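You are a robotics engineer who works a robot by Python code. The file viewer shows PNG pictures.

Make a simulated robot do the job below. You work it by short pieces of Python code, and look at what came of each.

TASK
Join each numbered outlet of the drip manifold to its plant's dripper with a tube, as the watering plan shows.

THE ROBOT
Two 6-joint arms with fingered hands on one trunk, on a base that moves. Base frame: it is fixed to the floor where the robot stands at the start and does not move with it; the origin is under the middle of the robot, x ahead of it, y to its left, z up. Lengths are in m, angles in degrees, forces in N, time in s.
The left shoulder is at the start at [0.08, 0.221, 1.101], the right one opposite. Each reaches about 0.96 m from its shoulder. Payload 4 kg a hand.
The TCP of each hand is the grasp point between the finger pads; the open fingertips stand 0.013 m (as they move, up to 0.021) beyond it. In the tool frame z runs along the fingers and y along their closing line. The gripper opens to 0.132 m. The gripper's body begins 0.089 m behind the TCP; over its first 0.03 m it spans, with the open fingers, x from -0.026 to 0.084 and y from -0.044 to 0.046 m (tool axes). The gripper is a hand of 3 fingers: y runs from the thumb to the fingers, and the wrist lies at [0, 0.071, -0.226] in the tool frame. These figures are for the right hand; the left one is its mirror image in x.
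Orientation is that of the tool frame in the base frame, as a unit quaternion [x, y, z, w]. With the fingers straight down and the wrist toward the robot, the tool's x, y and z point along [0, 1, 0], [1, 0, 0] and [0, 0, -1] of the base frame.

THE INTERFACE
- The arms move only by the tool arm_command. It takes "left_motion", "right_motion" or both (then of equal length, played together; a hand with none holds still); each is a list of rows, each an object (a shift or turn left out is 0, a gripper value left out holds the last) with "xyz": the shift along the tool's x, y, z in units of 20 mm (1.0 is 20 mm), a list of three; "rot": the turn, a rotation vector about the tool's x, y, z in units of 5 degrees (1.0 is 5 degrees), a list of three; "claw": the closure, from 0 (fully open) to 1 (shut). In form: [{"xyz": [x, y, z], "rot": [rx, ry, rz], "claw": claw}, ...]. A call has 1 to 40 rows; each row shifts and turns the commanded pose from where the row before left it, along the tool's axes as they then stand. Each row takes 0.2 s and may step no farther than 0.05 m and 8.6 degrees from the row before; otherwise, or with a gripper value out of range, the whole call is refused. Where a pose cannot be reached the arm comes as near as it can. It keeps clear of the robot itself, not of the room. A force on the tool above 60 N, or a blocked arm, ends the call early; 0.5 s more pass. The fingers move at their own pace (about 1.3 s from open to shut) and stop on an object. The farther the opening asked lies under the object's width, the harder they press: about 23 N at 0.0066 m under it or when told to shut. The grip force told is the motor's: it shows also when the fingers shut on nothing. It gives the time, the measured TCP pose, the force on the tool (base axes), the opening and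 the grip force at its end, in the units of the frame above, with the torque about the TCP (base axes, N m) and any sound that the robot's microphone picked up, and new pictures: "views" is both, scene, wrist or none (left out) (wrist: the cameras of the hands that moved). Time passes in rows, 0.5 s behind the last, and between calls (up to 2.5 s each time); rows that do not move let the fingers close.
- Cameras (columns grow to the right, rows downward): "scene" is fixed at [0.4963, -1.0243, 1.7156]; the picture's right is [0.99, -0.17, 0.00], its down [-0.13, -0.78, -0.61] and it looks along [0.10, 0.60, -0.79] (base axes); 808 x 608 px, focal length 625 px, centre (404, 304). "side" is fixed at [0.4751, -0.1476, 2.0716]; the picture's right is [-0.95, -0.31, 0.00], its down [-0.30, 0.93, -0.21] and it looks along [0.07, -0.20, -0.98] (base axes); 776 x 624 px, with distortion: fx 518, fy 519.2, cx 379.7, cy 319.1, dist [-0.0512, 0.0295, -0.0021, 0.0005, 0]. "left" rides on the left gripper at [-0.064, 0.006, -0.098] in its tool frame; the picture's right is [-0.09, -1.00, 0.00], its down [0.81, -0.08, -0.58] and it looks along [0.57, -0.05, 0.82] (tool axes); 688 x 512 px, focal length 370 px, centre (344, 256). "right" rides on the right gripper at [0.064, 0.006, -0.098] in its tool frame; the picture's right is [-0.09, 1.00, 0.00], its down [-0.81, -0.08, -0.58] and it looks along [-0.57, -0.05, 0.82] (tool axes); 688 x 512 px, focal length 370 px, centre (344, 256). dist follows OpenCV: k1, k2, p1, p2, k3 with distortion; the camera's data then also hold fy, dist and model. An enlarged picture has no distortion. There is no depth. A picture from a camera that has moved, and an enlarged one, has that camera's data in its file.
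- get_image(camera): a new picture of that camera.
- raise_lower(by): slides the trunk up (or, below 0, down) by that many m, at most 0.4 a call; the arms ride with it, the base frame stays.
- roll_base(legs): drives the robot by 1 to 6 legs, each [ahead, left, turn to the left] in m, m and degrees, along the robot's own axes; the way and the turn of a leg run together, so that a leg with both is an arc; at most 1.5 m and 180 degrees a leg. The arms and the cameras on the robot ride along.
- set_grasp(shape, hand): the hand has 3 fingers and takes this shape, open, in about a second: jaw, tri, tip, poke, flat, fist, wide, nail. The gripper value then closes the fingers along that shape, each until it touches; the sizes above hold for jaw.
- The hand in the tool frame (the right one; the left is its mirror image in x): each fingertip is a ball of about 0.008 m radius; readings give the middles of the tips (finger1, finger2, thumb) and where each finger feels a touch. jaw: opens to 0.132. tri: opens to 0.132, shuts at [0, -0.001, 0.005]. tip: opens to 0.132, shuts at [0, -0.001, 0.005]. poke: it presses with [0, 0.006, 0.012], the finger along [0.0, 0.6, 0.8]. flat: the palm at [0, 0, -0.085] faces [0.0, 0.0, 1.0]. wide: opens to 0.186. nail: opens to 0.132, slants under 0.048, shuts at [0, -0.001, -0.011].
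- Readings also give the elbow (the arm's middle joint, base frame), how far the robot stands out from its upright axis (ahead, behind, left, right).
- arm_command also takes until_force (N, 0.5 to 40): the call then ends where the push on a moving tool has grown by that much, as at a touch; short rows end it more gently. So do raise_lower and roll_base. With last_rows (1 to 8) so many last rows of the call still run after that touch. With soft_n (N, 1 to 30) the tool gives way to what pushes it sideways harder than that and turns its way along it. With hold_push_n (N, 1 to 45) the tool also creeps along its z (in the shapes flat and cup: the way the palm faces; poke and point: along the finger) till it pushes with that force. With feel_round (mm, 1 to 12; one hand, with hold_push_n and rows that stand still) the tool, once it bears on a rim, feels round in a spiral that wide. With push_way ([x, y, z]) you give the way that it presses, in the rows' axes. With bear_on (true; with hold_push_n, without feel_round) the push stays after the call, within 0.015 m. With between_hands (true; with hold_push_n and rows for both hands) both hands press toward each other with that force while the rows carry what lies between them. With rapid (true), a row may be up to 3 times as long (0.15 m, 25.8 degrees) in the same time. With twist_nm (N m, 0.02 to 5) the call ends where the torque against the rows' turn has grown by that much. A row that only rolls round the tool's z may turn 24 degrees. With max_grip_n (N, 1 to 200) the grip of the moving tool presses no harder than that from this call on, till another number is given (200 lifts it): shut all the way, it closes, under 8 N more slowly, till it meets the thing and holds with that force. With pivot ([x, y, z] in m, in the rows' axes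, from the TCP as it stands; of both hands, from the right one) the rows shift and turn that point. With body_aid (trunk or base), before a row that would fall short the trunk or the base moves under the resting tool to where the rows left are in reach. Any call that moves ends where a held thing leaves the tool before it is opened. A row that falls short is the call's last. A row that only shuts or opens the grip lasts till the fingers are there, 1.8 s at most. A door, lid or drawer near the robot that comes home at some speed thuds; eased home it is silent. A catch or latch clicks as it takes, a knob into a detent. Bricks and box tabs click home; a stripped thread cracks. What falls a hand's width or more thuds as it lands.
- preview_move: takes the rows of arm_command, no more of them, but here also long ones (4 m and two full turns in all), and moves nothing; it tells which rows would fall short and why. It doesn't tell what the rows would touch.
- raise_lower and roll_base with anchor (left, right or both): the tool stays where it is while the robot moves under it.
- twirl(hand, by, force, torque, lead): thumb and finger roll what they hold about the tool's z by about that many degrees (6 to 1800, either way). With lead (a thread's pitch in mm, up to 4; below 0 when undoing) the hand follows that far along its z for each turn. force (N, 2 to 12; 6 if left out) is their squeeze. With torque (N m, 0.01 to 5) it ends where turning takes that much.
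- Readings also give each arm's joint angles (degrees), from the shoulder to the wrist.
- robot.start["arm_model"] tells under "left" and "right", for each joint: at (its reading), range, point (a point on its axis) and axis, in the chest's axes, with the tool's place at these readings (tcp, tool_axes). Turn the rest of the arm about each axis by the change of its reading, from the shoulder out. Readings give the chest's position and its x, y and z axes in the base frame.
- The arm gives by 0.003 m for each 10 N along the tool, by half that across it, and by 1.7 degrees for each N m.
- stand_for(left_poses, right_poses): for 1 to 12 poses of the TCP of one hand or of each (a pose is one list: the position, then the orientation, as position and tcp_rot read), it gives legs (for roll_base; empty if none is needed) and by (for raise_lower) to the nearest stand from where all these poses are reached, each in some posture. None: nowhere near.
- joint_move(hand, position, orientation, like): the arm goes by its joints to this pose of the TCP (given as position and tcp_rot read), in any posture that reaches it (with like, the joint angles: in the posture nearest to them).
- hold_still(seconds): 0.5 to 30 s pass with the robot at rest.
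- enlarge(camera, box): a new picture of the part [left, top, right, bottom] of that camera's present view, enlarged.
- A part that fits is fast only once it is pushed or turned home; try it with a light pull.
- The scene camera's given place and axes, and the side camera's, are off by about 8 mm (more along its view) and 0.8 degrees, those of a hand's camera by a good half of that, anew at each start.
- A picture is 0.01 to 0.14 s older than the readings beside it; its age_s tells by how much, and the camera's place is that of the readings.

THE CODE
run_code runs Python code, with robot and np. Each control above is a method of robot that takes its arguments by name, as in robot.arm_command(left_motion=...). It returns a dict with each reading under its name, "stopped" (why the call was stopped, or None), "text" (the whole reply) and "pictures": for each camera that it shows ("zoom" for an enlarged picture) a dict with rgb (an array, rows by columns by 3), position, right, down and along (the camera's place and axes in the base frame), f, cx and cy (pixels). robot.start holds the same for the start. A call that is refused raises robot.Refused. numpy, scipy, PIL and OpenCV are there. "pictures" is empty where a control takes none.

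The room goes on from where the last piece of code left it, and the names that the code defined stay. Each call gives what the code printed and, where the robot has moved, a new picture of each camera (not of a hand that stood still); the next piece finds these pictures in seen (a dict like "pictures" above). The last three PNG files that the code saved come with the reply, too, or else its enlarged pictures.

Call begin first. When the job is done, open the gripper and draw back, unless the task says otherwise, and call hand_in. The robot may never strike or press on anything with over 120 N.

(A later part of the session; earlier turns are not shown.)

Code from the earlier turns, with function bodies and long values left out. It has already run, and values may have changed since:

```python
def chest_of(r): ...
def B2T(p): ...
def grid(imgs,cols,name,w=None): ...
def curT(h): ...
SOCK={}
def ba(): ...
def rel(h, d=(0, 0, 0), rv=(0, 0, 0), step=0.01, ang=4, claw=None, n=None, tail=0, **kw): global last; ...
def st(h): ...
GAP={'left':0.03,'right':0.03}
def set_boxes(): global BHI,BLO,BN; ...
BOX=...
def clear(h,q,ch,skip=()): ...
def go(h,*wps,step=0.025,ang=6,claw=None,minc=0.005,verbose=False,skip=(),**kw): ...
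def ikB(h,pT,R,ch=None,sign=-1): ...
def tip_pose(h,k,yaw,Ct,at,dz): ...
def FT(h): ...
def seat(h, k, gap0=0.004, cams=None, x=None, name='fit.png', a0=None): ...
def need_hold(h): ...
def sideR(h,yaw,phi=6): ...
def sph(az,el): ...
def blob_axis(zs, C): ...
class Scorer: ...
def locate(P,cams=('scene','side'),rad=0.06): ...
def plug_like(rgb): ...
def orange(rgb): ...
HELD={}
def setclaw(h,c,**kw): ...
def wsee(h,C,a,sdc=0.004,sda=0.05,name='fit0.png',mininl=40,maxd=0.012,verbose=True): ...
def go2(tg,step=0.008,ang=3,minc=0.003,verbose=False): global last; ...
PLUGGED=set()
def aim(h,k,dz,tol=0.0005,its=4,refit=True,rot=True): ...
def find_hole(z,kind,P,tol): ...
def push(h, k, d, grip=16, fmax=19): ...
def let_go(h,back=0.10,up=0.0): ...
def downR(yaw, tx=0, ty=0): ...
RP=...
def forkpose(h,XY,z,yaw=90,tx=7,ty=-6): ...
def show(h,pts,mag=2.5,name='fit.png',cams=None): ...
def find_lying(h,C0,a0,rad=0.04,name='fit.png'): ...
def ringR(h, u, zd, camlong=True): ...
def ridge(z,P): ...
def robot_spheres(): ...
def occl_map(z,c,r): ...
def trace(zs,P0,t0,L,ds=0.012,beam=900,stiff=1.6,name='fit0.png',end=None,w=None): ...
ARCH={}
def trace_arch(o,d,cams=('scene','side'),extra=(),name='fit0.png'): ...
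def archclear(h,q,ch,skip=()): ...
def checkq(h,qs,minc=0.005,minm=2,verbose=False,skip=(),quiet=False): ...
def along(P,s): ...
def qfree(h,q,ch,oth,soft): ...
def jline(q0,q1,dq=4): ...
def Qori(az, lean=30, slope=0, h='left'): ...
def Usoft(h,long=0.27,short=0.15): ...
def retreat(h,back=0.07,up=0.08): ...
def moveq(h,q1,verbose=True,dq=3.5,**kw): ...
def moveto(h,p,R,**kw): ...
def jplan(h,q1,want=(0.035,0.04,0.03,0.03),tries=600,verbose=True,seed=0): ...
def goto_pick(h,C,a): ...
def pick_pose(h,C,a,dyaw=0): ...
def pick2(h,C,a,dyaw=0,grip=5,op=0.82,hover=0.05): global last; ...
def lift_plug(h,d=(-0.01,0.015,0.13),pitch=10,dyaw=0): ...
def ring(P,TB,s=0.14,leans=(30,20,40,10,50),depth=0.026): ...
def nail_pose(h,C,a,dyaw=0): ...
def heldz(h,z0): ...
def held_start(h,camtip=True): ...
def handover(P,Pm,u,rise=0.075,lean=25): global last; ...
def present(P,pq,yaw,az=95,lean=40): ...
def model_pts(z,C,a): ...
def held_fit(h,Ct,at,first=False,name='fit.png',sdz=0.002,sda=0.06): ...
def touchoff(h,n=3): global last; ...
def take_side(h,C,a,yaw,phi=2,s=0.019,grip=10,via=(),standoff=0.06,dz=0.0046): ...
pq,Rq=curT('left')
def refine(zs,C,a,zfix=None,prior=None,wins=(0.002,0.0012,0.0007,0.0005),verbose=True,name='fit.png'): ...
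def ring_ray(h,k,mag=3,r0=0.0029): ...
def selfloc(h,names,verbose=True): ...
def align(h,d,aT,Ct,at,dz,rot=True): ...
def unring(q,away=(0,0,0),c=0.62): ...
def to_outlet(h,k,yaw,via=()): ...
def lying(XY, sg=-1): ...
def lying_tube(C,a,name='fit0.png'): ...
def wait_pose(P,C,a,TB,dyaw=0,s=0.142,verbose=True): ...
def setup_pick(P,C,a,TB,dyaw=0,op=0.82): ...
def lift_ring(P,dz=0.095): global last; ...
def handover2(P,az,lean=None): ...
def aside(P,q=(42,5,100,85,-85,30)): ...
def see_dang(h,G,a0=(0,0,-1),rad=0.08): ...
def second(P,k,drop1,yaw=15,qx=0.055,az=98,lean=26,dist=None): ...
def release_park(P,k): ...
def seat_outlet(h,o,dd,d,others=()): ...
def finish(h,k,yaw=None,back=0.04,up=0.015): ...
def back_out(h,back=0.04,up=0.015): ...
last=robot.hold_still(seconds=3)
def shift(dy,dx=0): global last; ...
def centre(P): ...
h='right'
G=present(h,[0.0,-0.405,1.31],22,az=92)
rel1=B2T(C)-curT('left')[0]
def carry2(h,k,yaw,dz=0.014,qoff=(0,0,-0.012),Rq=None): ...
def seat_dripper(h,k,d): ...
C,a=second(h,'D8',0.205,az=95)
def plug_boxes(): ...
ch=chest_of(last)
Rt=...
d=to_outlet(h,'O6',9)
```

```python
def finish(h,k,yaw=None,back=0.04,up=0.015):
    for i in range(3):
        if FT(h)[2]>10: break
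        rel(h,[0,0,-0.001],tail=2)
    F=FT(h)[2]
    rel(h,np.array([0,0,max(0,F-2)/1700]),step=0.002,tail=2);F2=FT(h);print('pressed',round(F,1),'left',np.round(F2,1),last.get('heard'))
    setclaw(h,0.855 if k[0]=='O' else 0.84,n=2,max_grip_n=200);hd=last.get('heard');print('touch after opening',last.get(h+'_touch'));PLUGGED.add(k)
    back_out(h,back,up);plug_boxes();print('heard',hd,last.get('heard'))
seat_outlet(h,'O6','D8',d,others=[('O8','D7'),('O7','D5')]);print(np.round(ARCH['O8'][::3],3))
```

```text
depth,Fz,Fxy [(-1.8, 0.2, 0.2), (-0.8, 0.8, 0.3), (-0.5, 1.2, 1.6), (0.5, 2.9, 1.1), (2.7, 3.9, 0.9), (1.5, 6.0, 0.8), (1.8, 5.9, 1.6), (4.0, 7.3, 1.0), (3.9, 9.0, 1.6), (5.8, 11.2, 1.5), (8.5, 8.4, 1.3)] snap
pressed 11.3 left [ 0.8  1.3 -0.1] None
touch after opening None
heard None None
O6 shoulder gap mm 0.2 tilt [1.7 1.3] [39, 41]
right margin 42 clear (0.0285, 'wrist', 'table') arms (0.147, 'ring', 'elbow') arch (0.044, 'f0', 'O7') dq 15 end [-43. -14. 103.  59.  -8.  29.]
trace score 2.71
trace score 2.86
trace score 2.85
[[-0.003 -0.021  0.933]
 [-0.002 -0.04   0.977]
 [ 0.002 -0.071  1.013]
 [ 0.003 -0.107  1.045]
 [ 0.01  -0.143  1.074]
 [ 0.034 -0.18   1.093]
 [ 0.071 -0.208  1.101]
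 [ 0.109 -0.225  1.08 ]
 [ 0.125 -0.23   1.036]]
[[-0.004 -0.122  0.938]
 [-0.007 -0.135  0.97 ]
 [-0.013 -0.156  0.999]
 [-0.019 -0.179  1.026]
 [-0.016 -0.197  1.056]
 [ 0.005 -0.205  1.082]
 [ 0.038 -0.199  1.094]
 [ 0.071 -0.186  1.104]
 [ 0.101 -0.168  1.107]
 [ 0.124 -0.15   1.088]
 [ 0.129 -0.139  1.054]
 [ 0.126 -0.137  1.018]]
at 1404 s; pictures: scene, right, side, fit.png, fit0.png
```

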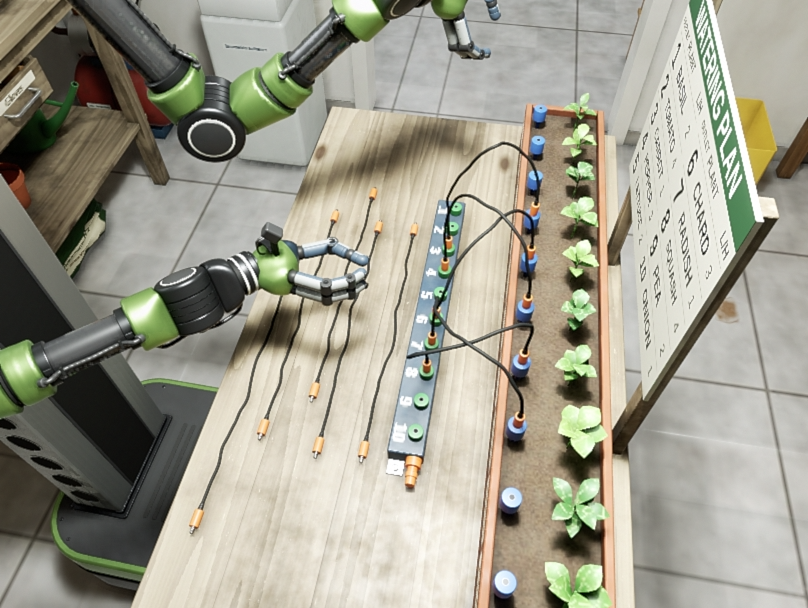

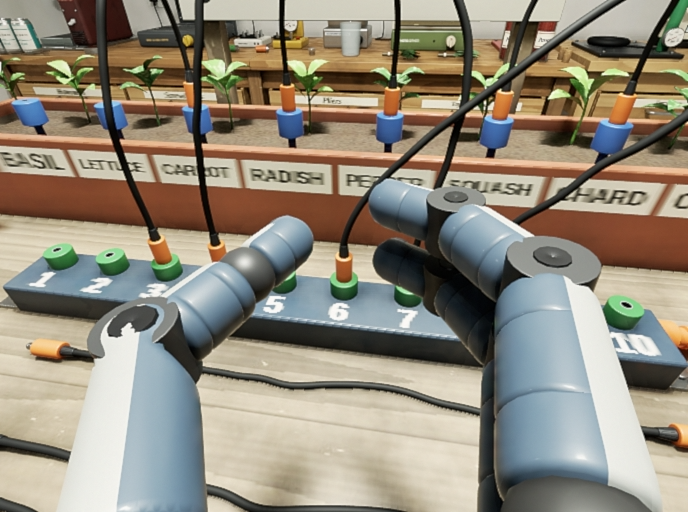

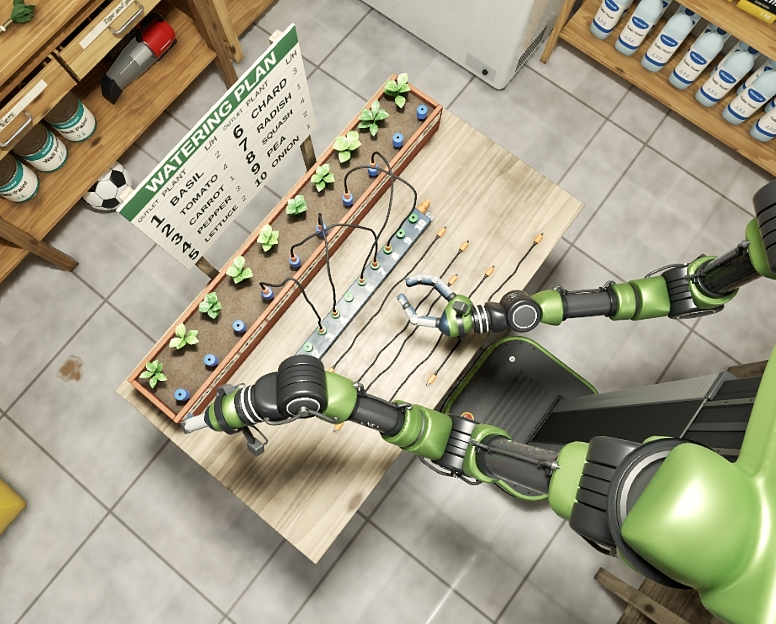

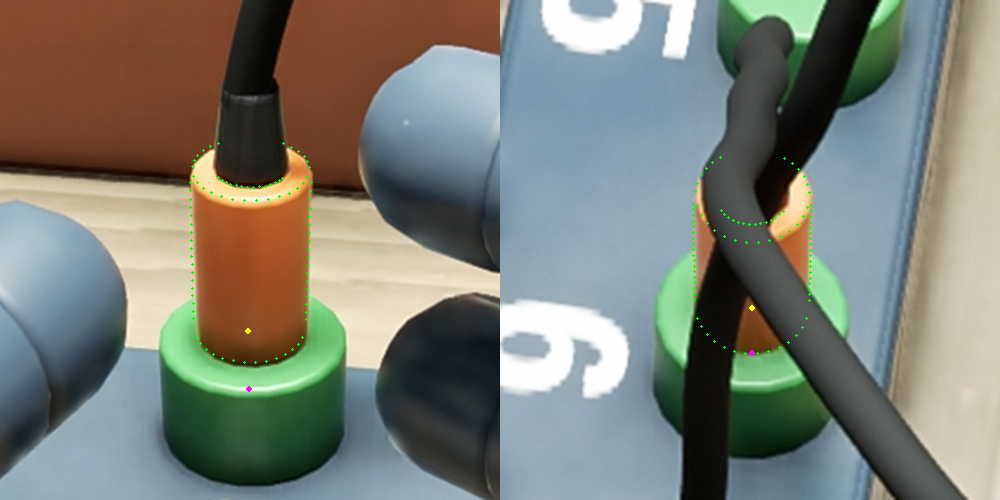

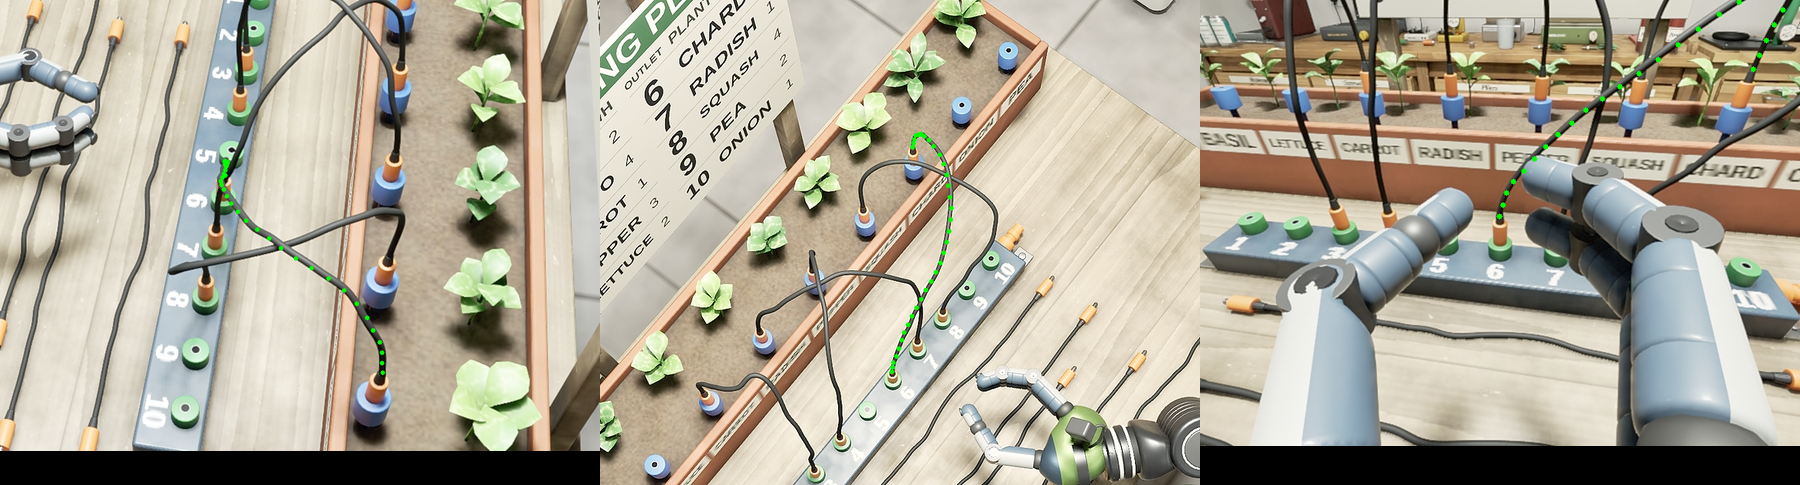

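```python
p,R=curT(h);go(h,(p+[0,-0.16,0.01],sideR(h,20,8)),step=0.012,ang=2,verbose=True)
moveq(h,[25,0,105,80,-70,30]);moveq('left',[35,18,112,-40,-65,-130.])
shift(-0.12)
C,a=lying(RP['t2']);TB=lying_tube(C,a);print(B2T(C))
az=setup_pick('right',C,a,TB);centre('right')
```

```text
right margin 33 clear (0.1029, 'wrist', 'table') arms (0.158, 'ring', 'elbow') arch (0.076, 'f0', 'O8') dq 9 end [ -0. -22. 114.  82. -62.  10.]
right vias 0 rows 13 end [ 25.   0. 105.  80. -70.  30.] [[-0.1, -0.21, 1.03], [-0.06, -0.26, 1.04], [-0.03, -0.31, 1.06], [-0.0, -0.36, 1.07], [0.02, -0.42, 1.09], [0.02, -0.42, 1.09]]
left vias 0 rows 5 end [  35.   18.  112.  -40.  -65. -130.] [[-0.0, 0.41, 1.15], [-0.02, 0.44, 1.15], [-0.04, 0.47, 1.15], [-0.06, 0.49, 1.15], [-0.08, 0.52, 1.15], [-0.08, 0.52, 1.15]]
None None chest [-0.616 -0.237  1.448] [-0.0224, -0.4537, -20.2]
trace score 1.88
[-0.1403 -0.2507  0.8665]
pick [ -33.    1.   99.  -22.  -66. -145.] 21 | wait score 0.023 lean 15 slope 12 [-0.137 -0.099  0.895] [  -8.  -17.  115.   -4.  -42. -161.] [0.01  0.053 0.067 0.06 ] az 92
right vias 1 rows 53 end [ -33.    4.  110.  -20.  -79. -150.] [[0.02, -0.54, 1.09], [0.02, -0.47, 1.04], [-0.02, -0.32, 1.01], [-0.1, -0.24, 0.96], [-0.14, -0.25, 0.96], [-0.14, -0.25, 0.96]]
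left vias 2 rows 28 end [  -8.  -15.  125.   -3.  -54. -162.] [[-0.08, 0.38, 1.15], [-0.07, 0.26, 1.1], [-0.07, 0.11, 1.06], [-0.11, -0.02, 1.02], [-0.14, -0.1, 0.97]]
refined C [-0.14   -0.2511  0.8665] a [ 0.007 -1.     0.   ] inl [55]
left margin 10 clear (0.0101, 'f0', 'table') arms (0.051, 'wrist', 'wrist') arch (0.068, 't2', 'O7') dq 2 end [  -8.  -17.  115.   -4.  -42. -161.]
refined C [-0.1391 -0.2513  0.8665] a [ 0.008 -1.    -0.   ] inl [60]
refined C [-0.1406 -0.2507  0.8665] a [ 0.005 -1.     0.   ] inl [61]
err [-0.6 -0.2  0.3] [ 0.35 -0.1   0.04]
stopped: stopped in row 10 (right hand): the force on the tool changed by as much as was asked; the commanded pose now lies on the row's line, as far along as the tool got
in tool [ 1.  -0.4  7.2] [ 1. -0. -0.] [62]
stopped: stopped in row 7 (right hand): the force on the tool changed by as much as was asked; the commanded pose now lies on the row's line, as far along as the tool got
in tool [-0.4 -0.4  7.2] [ 1. -0. -0.] [61]
at 1445 s; pictures: scene, right, left, side, fit.png, fit0.png
```

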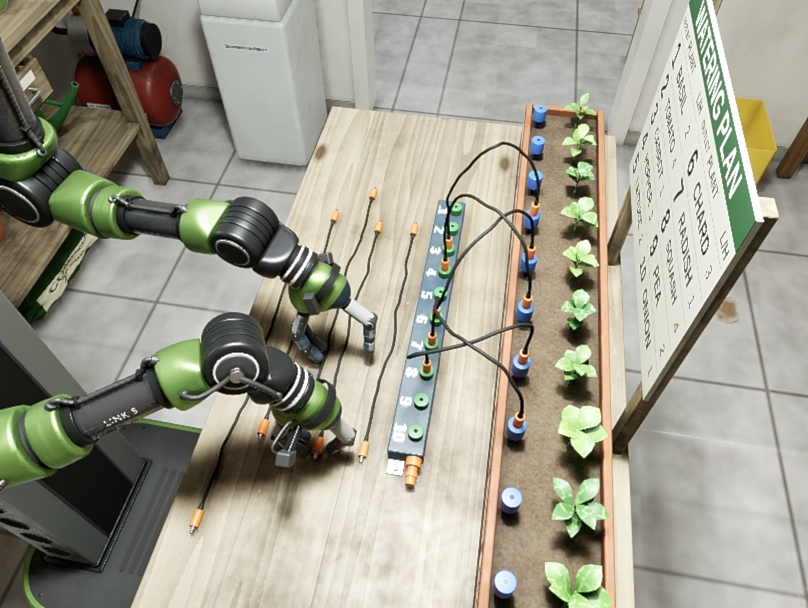

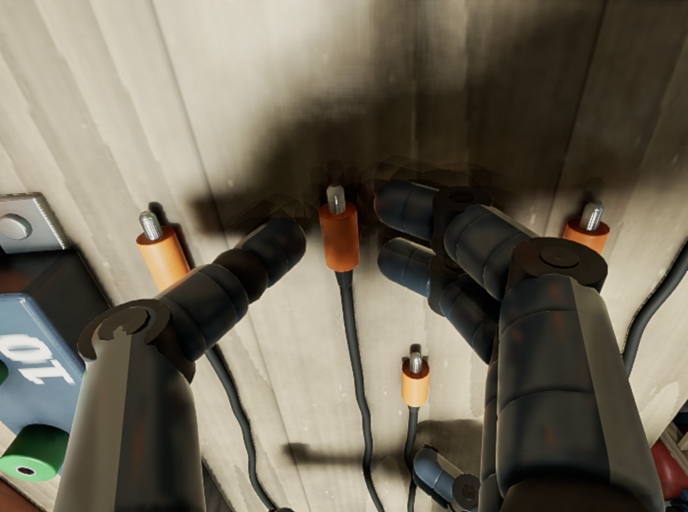

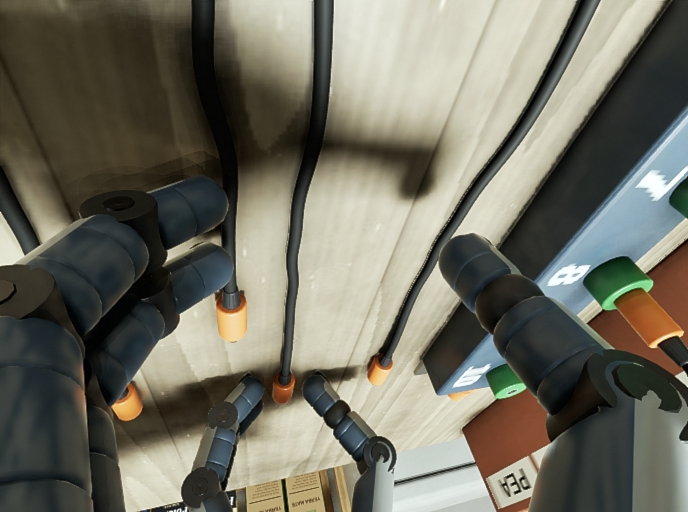

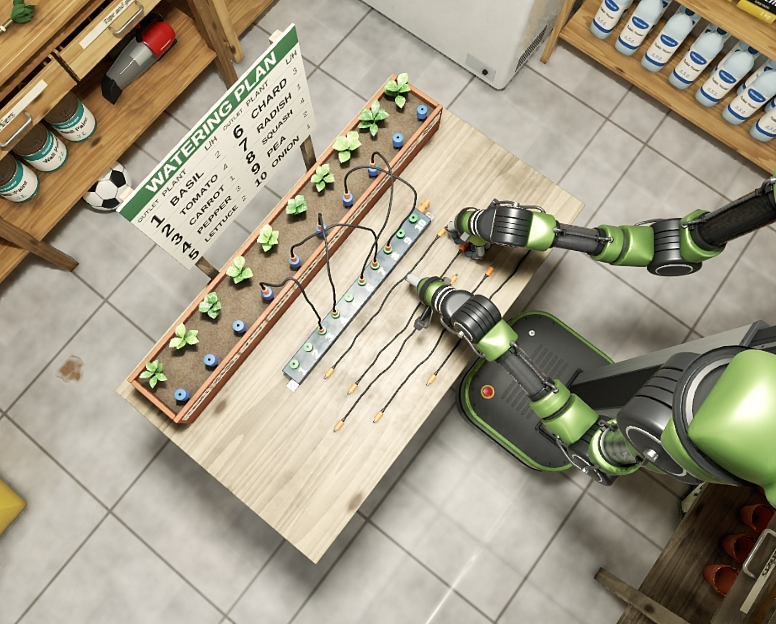

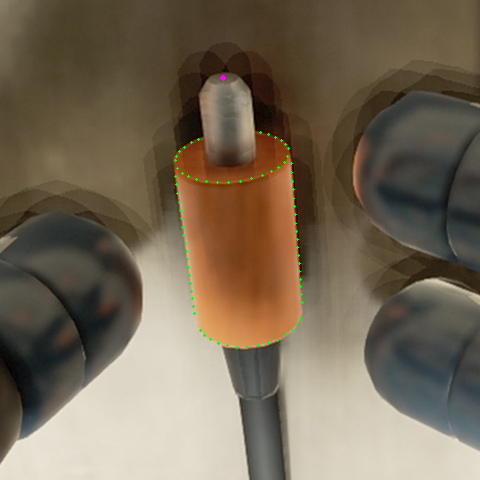

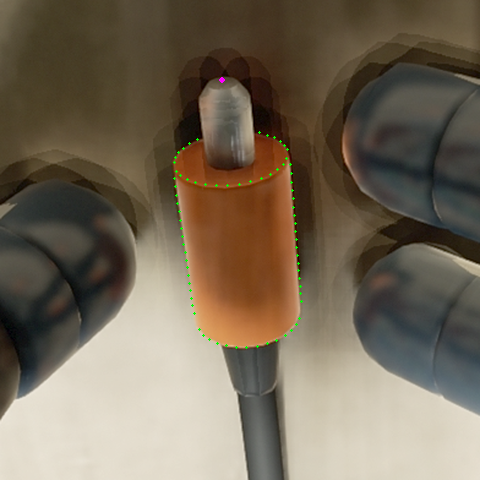

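```python
lift_ring('right',0.105)
```

```text
ring gap 0.0 None
at 1452 s; pictures: scene, right, left, side, fit.png
```

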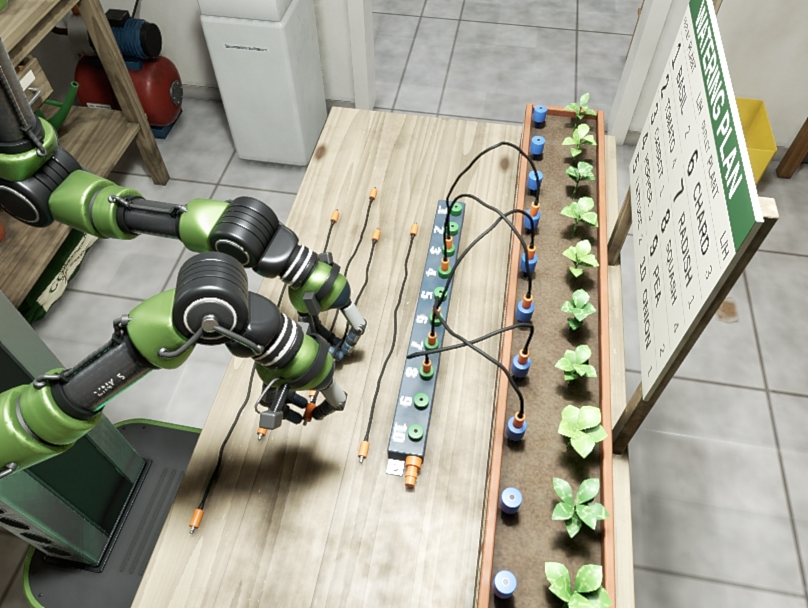

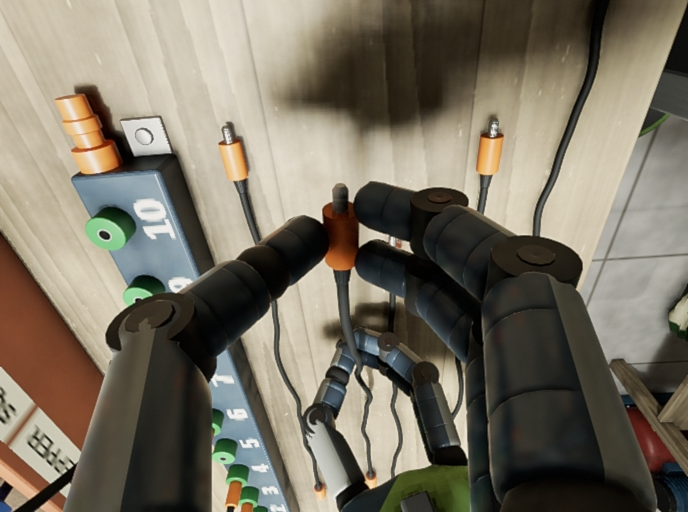

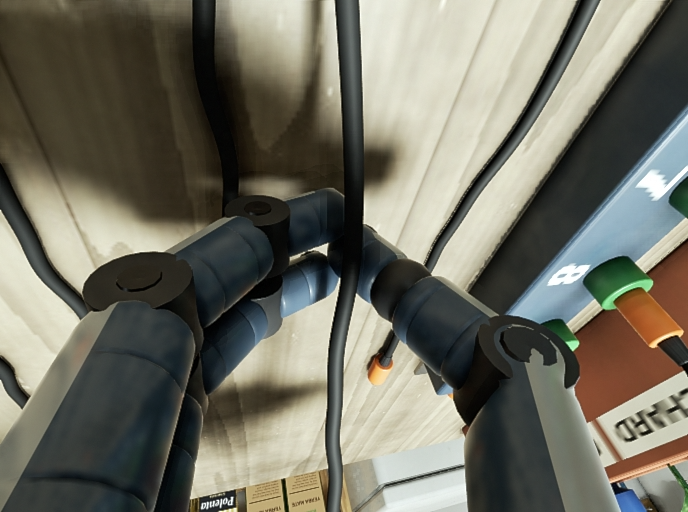

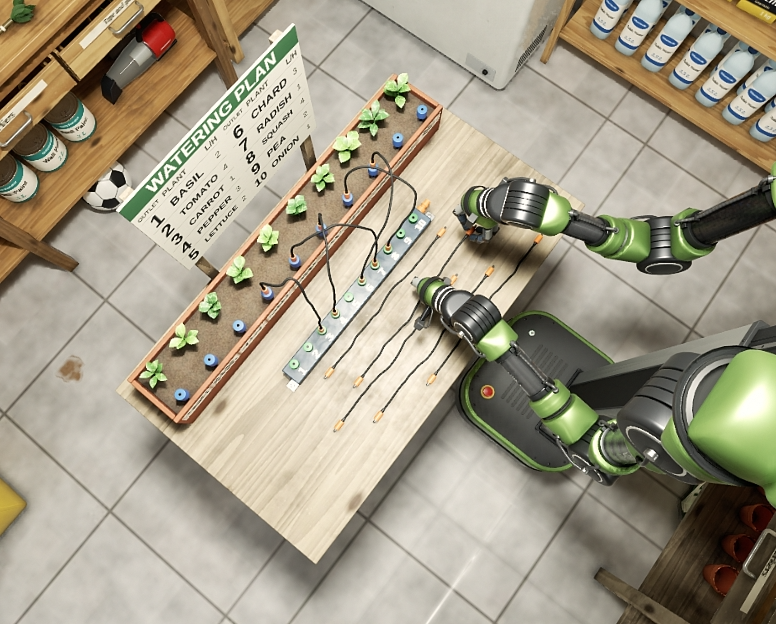

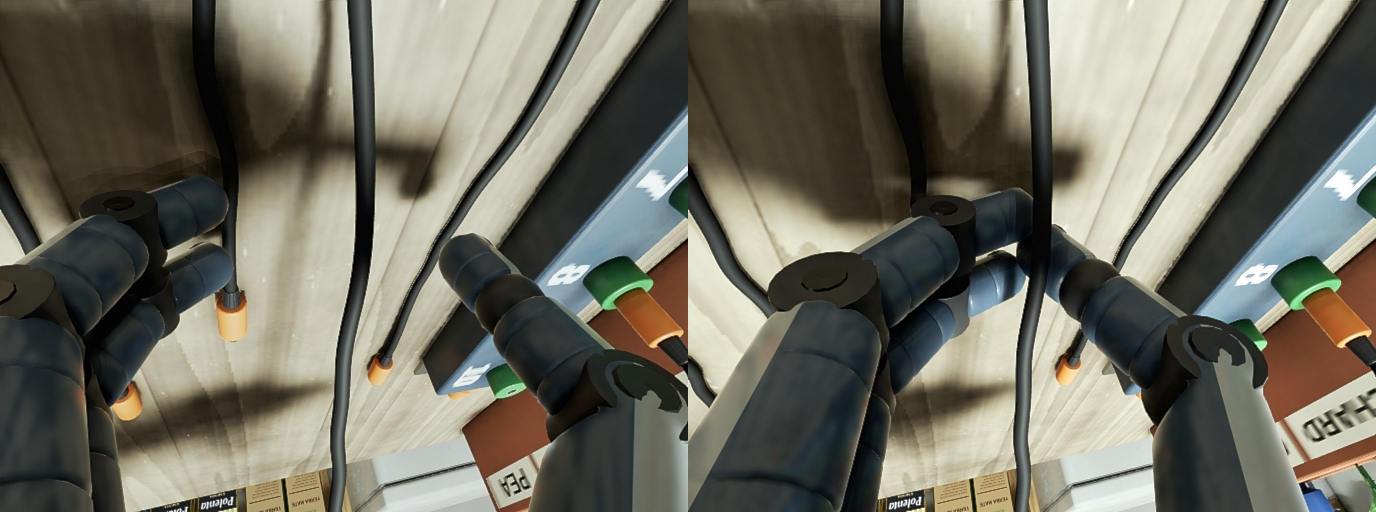

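```python
handover2(h,az)
p,R=curT(h);go(h,(p+[0.02,-0.12,0.03],R),step=0.02,verbose=True)
aside(h,(30,5,100,85,-85,30))
pq,Rq=curT('left');go('left',(pq+[0.01,-0.10,0.09],Qori(94,18,8)),step=0.009,ang=2,verbose=True)
G=present(h,[0.0,-0.48,1.30],20,az=92)
C,a=see_dang(h,G+[0,0,0.03]);rel1=B2T(C)-curT('left')[0];print(rel1)
take_side(h,C,a,20,phi=1)
```

```text
left 7 (0.0293, 'f0', 'table') [  -6.  -12.  134.   -1.  -66. -165.]
right 17 (0.1103, 'f0', 'table') [ -33.    8.  118.  -20.  -90. -155.]
arms 0.064
heard None
Traceback (most recent call last):
  File "code160", line 2, in <module>
    p,R=curT(h);go(h,(p+[0.02,-0.12,0.03],R),step=0.02,verbose=True)
                ~~^^^^^^^^^^^^^^^^^^^^^^^^^^^^^^^^^^^^^^^^^^^^^^^^^^
  File "code26", line 3, in go
    poses=plan(h,wps,step,ang);check(h,poses,minc,verbose=verbose,skip=skip)
                               ~~~~~^^^^^^^^^^^^^^^^^^^^^^^^^^^^^^^^^^^^^^^^
  File "code25", line 17, in check
    checkq(h,qs,minc,minm,verbose,skip);return qs
    ~~~~~~^^^^^^^^^^^^^^^^^^^^^^^^^^^^^
  File "code93", line 67, in checkq
    if bad: raise Bad(msg)
            ^^^^^^^^^^^^^^
Bad: right margin -4 clear (0.1823, 'elbow', 'table') arms (0.134, 'wrist', 'wrist') arch (0.127, 't2', 'O8') dq 3 end [  -7.    9.  129.   -4.  -98. -176.]
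at 1460 s; pictures: scene, right, left, side
```

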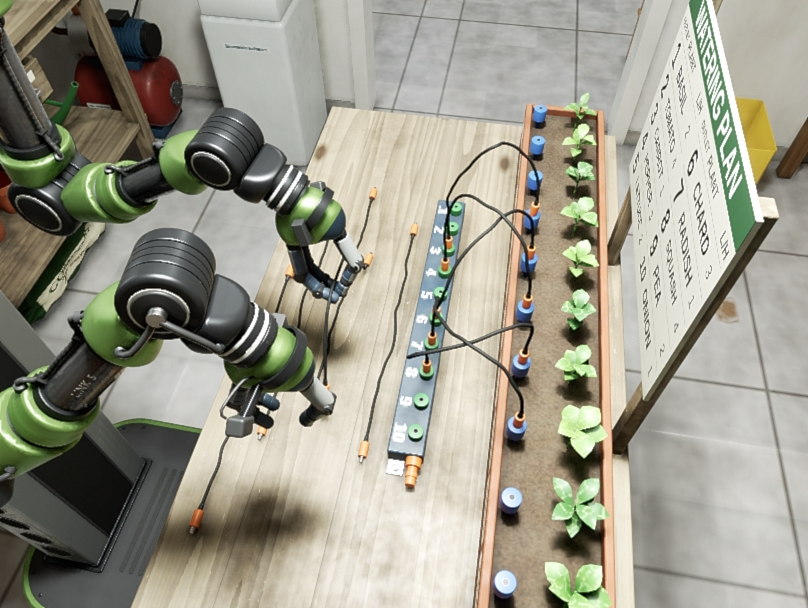

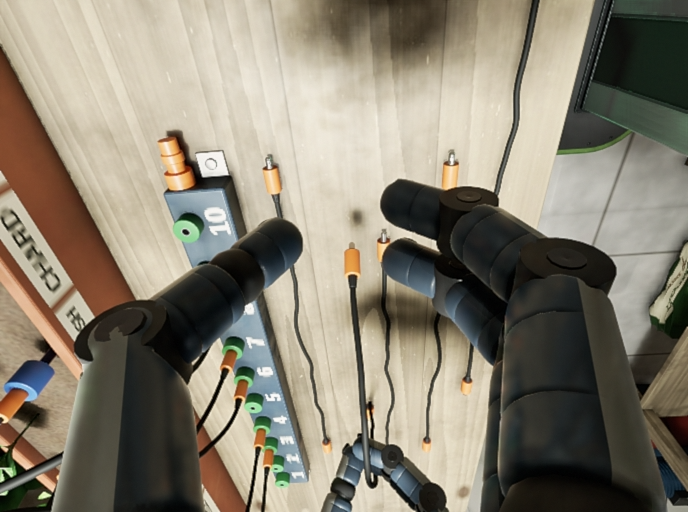

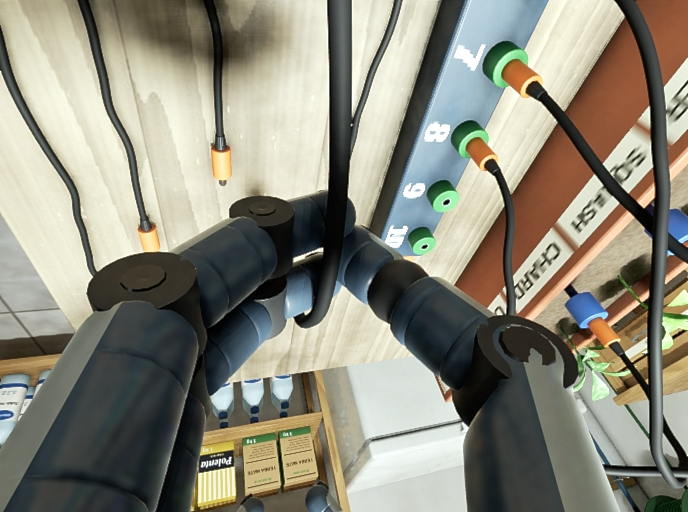

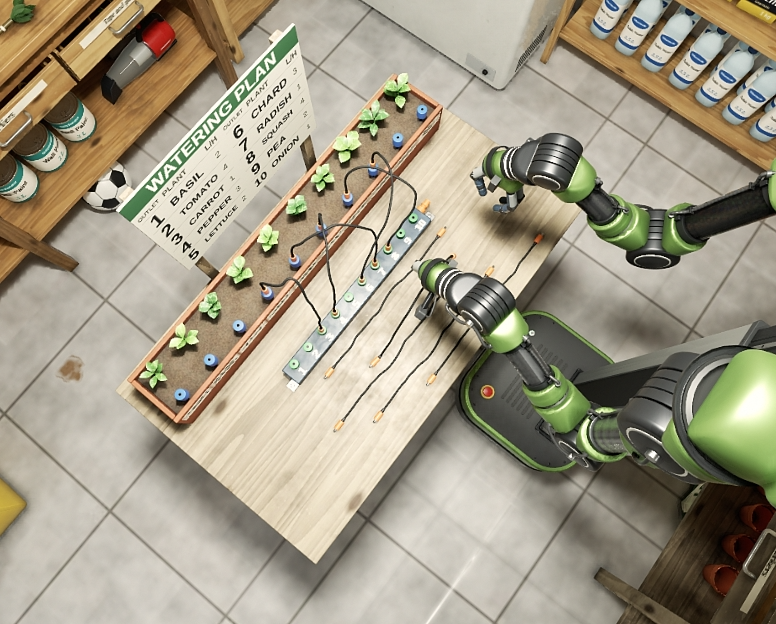

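```python
print(h,az)
print(curT('left')[0],curT('right')[0])
aside(h,(30,5,100,85,-85,30))
pq,Rq=curT('left');go('left',(pq+[0.01,-0.10,0.09],Qori(94,18,8)),step=0.009,ang=2)
print(curT('left')[0],curT('right')[0])
```

```text
right 91.95341193838075
[-0.138  -0.0886  1.0293] [-0.1402 -0.2999  1.062 ]
right vias 0 rows 56 end [ 30.   5. 100.  85. -85.  30.] [[-0.14, -0.3, 1.06], [-0.11, -0.25, 1.07], [-0.03, -0.3, 1.12], [0.02, -0.43, 1.13], [0.01, -0.55, 1.1]]
[-0.1283 -0.1894  1.1184] [ 0.0119 -0.5525  1.0952]
at 1477 s; pictures: scene, right, left, side
```

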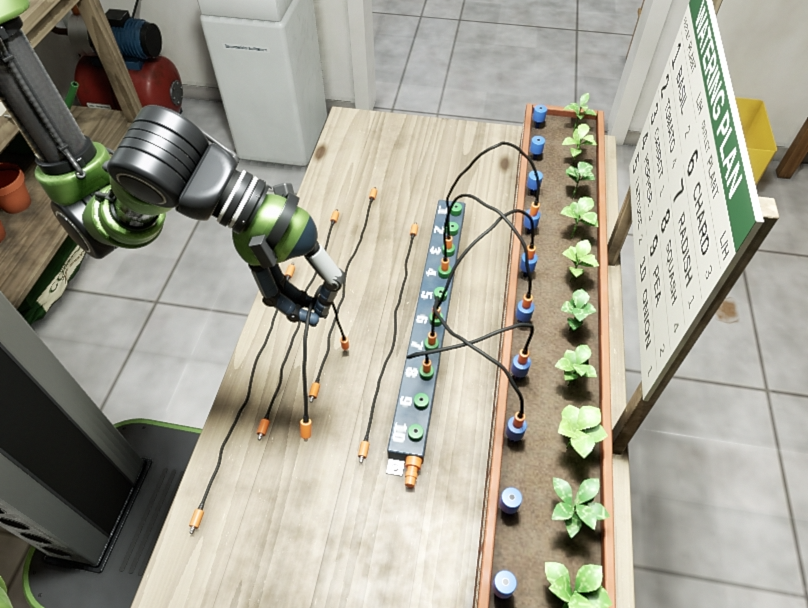

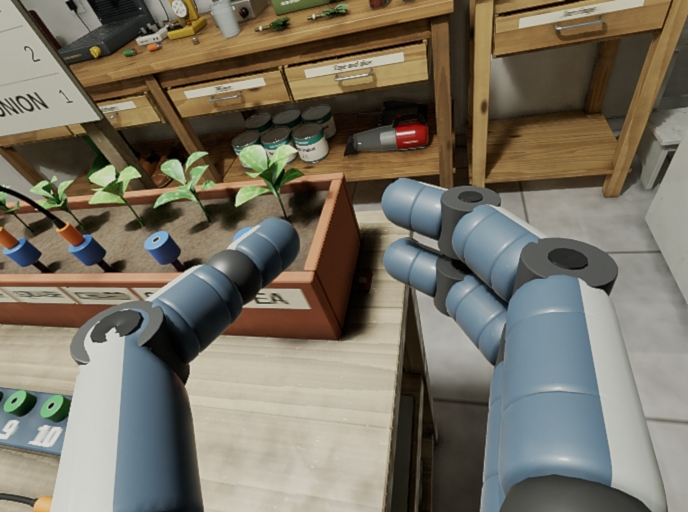

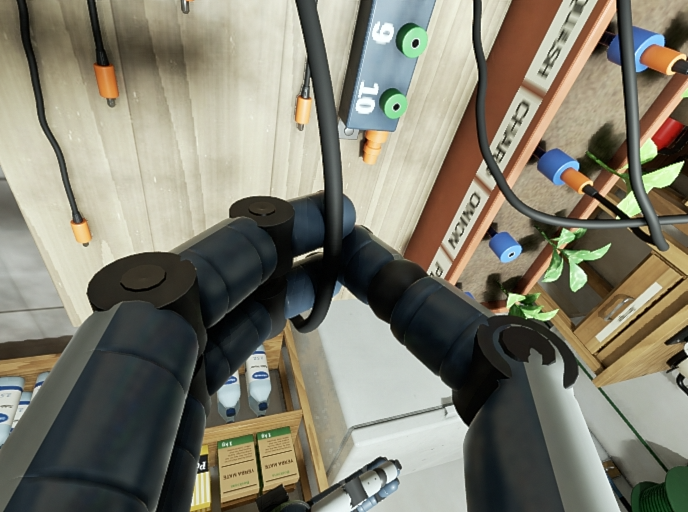

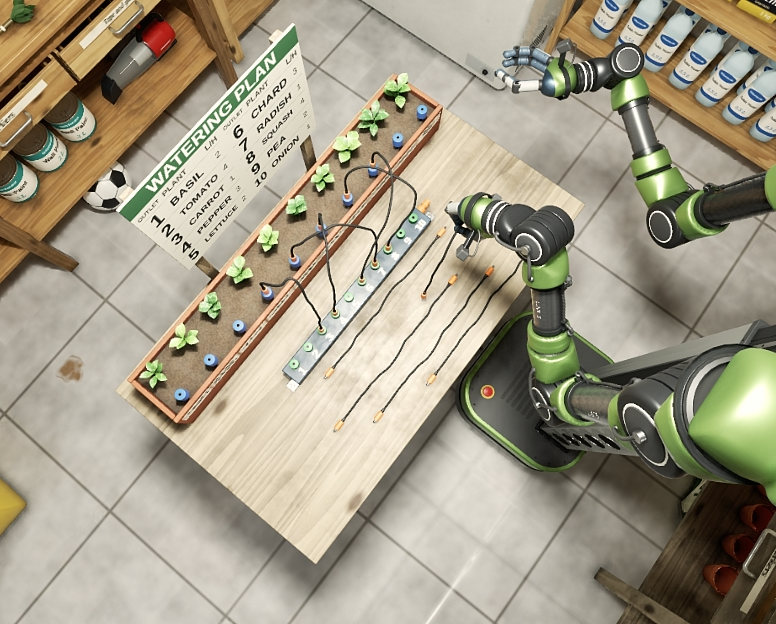

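```python
import inspect
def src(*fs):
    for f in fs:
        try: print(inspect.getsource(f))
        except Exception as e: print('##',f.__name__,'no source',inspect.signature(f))
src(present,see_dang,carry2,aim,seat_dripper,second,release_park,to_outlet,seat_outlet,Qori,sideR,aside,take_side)
```

```text
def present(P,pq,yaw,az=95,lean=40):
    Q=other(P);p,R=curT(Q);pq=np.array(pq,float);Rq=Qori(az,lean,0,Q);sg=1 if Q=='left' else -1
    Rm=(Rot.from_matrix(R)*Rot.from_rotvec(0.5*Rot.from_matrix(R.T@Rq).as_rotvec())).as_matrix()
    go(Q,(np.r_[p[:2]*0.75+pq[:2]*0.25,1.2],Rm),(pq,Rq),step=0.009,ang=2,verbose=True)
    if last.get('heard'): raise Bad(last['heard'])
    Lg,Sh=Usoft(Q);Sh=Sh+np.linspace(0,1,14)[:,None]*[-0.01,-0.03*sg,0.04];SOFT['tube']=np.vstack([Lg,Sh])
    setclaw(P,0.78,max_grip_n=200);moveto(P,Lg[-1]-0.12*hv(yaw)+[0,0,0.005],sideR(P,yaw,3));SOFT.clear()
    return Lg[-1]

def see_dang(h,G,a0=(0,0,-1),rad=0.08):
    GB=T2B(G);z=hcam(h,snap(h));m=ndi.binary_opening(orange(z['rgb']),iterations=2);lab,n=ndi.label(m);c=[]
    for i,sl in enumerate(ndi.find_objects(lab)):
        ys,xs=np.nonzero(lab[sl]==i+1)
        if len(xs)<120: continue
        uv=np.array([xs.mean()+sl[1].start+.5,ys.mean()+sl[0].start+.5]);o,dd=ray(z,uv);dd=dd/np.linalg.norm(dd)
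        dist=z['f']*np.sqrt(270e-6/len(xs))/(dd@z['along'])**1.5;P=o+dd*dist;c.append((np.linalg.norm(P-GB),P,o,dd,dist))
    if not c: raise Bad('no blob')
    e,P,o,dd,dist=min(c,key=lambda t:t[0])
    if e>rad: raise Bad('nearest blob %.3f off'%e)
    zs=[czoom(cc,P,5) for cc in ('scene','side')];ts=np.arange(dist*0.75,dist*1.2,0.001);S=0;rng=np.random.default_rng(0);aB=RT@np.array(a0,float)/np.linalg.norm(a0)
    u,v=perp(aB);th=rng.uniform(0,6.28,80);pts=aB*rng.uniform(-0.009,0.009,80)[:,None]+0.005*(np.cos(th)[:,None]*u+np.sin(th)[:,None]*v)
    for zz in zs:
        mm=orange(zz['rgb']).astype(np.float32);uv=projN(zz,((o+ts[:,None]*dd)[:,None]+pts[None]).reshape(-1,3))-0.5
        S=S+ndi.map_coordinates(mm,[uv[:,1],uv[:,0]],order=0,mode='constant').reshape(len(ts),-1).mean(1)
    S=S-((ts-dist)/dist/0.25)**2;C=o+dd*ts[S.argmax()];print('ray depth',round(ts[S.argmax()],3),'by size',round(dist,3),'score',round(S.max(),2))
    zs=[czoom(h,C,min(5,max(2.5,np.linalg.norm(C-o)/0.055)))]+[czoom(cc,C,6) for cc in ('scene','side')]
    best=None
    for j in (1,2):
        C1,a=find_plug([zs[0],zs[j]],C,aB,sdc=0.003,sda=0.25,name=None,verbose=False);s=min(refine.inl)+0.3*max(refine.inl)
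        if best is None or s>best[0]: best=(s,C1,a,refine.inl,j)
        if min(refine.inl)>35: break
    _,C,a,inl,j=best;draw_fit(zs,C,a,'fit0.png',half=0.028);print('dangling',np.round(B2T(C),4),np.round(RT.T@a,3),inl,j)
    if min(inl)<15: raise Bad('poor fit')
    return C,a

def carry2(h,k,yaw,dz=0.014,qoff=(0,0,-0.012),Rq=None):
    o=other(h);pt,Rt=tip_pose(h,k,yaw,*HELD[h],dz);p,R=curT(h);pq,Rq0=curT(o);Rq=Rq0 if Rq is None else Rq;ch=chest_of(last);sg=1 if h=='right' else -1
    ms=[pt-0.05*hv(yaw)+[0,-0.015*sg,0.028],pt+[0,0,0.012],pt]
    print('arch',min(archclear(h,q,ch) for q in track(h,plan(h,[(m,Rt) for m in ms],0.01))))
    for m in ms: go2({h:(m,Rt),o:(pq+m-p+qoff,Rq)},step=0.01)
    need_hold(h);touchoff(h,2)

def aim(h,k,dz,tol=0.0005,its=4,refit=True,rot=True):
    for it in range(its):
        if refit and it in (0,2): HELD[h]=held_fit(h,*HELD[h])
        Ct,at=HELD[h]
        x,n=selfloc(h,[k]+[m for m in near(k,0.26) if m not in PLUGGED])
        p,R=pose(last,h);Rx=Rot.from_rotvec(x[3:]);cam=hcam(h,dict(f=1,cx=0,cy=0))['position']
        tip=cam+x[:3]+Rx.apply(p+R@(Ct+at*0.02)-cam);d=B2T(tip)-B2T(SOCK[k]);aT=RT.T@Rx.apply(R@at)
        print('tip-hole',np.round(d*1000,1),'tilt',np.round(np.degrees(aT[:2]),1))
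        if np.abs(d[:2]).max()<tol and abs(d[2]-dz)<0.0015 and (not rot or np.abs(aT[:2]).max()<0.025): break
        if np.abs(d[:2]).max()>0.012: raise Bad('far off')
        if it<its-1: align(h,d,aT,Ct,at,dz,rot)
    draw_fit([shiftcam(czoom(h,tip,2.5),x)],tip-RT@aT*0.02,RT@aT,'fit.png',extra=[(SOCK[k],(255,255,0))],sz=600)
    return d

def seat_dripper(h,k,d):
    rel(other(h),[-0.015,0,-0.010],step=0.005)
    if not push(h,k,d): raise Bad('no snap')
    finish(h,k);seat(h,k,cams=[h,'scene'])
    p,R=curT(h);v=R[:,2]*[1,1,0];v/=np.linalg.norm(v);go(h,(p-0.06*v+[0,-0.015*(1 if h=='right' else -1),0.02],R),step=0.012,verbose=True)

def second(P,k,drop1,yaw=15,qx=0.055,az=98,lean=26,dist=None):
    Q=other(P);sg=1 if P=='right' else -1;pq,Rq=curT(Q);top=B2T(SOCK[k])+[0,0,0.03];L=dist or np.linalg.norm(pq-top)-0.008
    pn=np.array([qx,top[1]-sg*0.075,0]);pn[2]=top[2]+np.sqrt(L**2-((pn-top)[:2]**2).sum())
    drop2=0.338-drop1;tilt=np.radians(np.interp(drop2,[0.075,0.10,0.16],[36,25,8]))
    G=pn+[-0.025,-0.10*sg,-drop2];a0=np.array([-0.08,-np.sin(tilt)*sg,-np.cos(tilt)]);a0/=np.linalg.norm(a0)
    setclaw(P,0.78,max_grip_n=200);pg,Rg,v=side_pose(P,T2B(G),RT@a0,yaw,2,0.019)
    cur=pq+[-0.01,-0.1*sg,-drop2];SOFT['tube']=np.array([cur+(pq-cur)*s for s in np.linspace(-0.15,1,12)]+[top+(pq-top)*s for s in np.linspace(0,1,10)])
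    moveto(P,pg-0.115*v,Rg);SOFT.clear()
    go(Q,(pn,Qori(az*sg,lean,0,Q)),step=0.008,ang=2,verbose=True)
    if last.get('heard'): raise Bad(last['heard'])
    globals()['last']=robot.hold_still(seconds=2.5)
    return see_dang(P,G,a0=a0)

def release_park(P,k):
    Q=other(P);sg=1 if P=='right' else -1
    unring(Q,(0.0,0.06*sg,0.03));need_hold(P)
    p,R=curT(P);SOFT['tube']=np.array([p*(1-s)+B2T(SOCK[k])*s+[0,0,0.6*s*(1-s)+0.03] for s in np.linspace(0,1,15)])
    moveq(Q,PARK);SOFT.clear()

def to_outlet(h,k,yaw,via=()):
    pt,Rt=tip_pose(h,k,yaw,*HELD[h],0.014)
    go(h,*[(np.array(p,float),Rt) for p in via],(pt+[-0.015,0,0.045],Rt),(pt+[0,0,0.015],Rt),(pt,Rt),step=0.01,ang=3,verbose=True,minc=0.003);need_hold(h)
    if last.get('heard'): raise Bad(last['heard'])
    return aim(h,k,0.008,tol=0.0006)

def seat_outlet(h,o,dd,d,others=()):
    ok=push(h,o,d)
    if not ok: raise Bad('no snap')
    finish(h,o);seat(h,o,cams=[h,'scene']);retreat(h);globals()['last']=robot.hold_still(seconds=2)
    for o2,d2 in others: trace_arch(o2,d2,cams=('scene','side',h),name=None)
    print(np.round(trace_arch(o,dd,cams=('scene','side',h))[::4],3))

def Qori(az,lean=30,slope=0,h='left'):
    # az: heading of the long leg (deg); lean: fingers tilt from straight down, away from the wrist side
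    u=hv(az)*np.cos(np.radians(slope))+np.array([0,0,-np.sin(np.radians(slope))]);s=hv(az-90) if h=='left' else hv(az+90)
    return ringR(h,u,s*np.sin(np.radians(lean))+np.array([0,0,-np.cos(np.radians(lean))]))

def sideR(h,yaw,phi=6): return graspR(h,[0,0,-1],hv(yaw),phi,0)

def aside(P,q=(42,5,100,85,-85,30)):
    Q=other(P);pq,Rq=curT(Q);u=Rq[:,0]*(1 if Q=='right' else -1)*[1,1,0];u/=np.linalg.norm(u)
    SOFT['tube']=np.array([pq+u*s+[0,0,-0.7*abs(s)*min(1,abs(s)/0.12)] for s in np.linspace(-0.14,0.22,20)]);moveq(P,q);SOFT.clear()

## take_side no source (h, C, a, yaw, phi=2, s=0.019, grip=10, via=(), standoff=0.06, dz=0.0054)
at 1477 s; pictures: none, as the robot has not moved
```

```python
G=present(h,[0.0,-0.48,1.30],20,az=92);print(G)
C,a=see_dang(h,G+[0,0,0.03]);drop1=curT('left')[0][2]-B2T(C)[2];print('drop1',drop1)
```

```text
left margin 11 clear (0.1859, 'elbow', 'table') arms (0.124, 'f1', 'cam') arch (0.106, 't0', 'O8') dq 2 end [ -53.   47.   86.  -59.  -73. -141.]
right vias 0 rows 10 end [ 25. -18. 111.  87. -86.   6.] [[-0.0, -0.54, 1.09], [-0.02, -0.52, 1.08], [-0.05, -0.49, 1.07], [-0.07, -0.47, 1.06], [-0.1, -0.45, 1.05], [-0.12, -0.44, 1.05]]
[-0.0021 -0.3956  1.0453]
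ray depth 0.222 by size 0.243 score 0.78
dangling [-0.0143 -0.3807  1.0722] [-0.004  0.018 -1.   ] [20, 69] 2
drop1 0.2275797985481629
at 1492 s; pictures: scene, right, left, side, fit0.png
```

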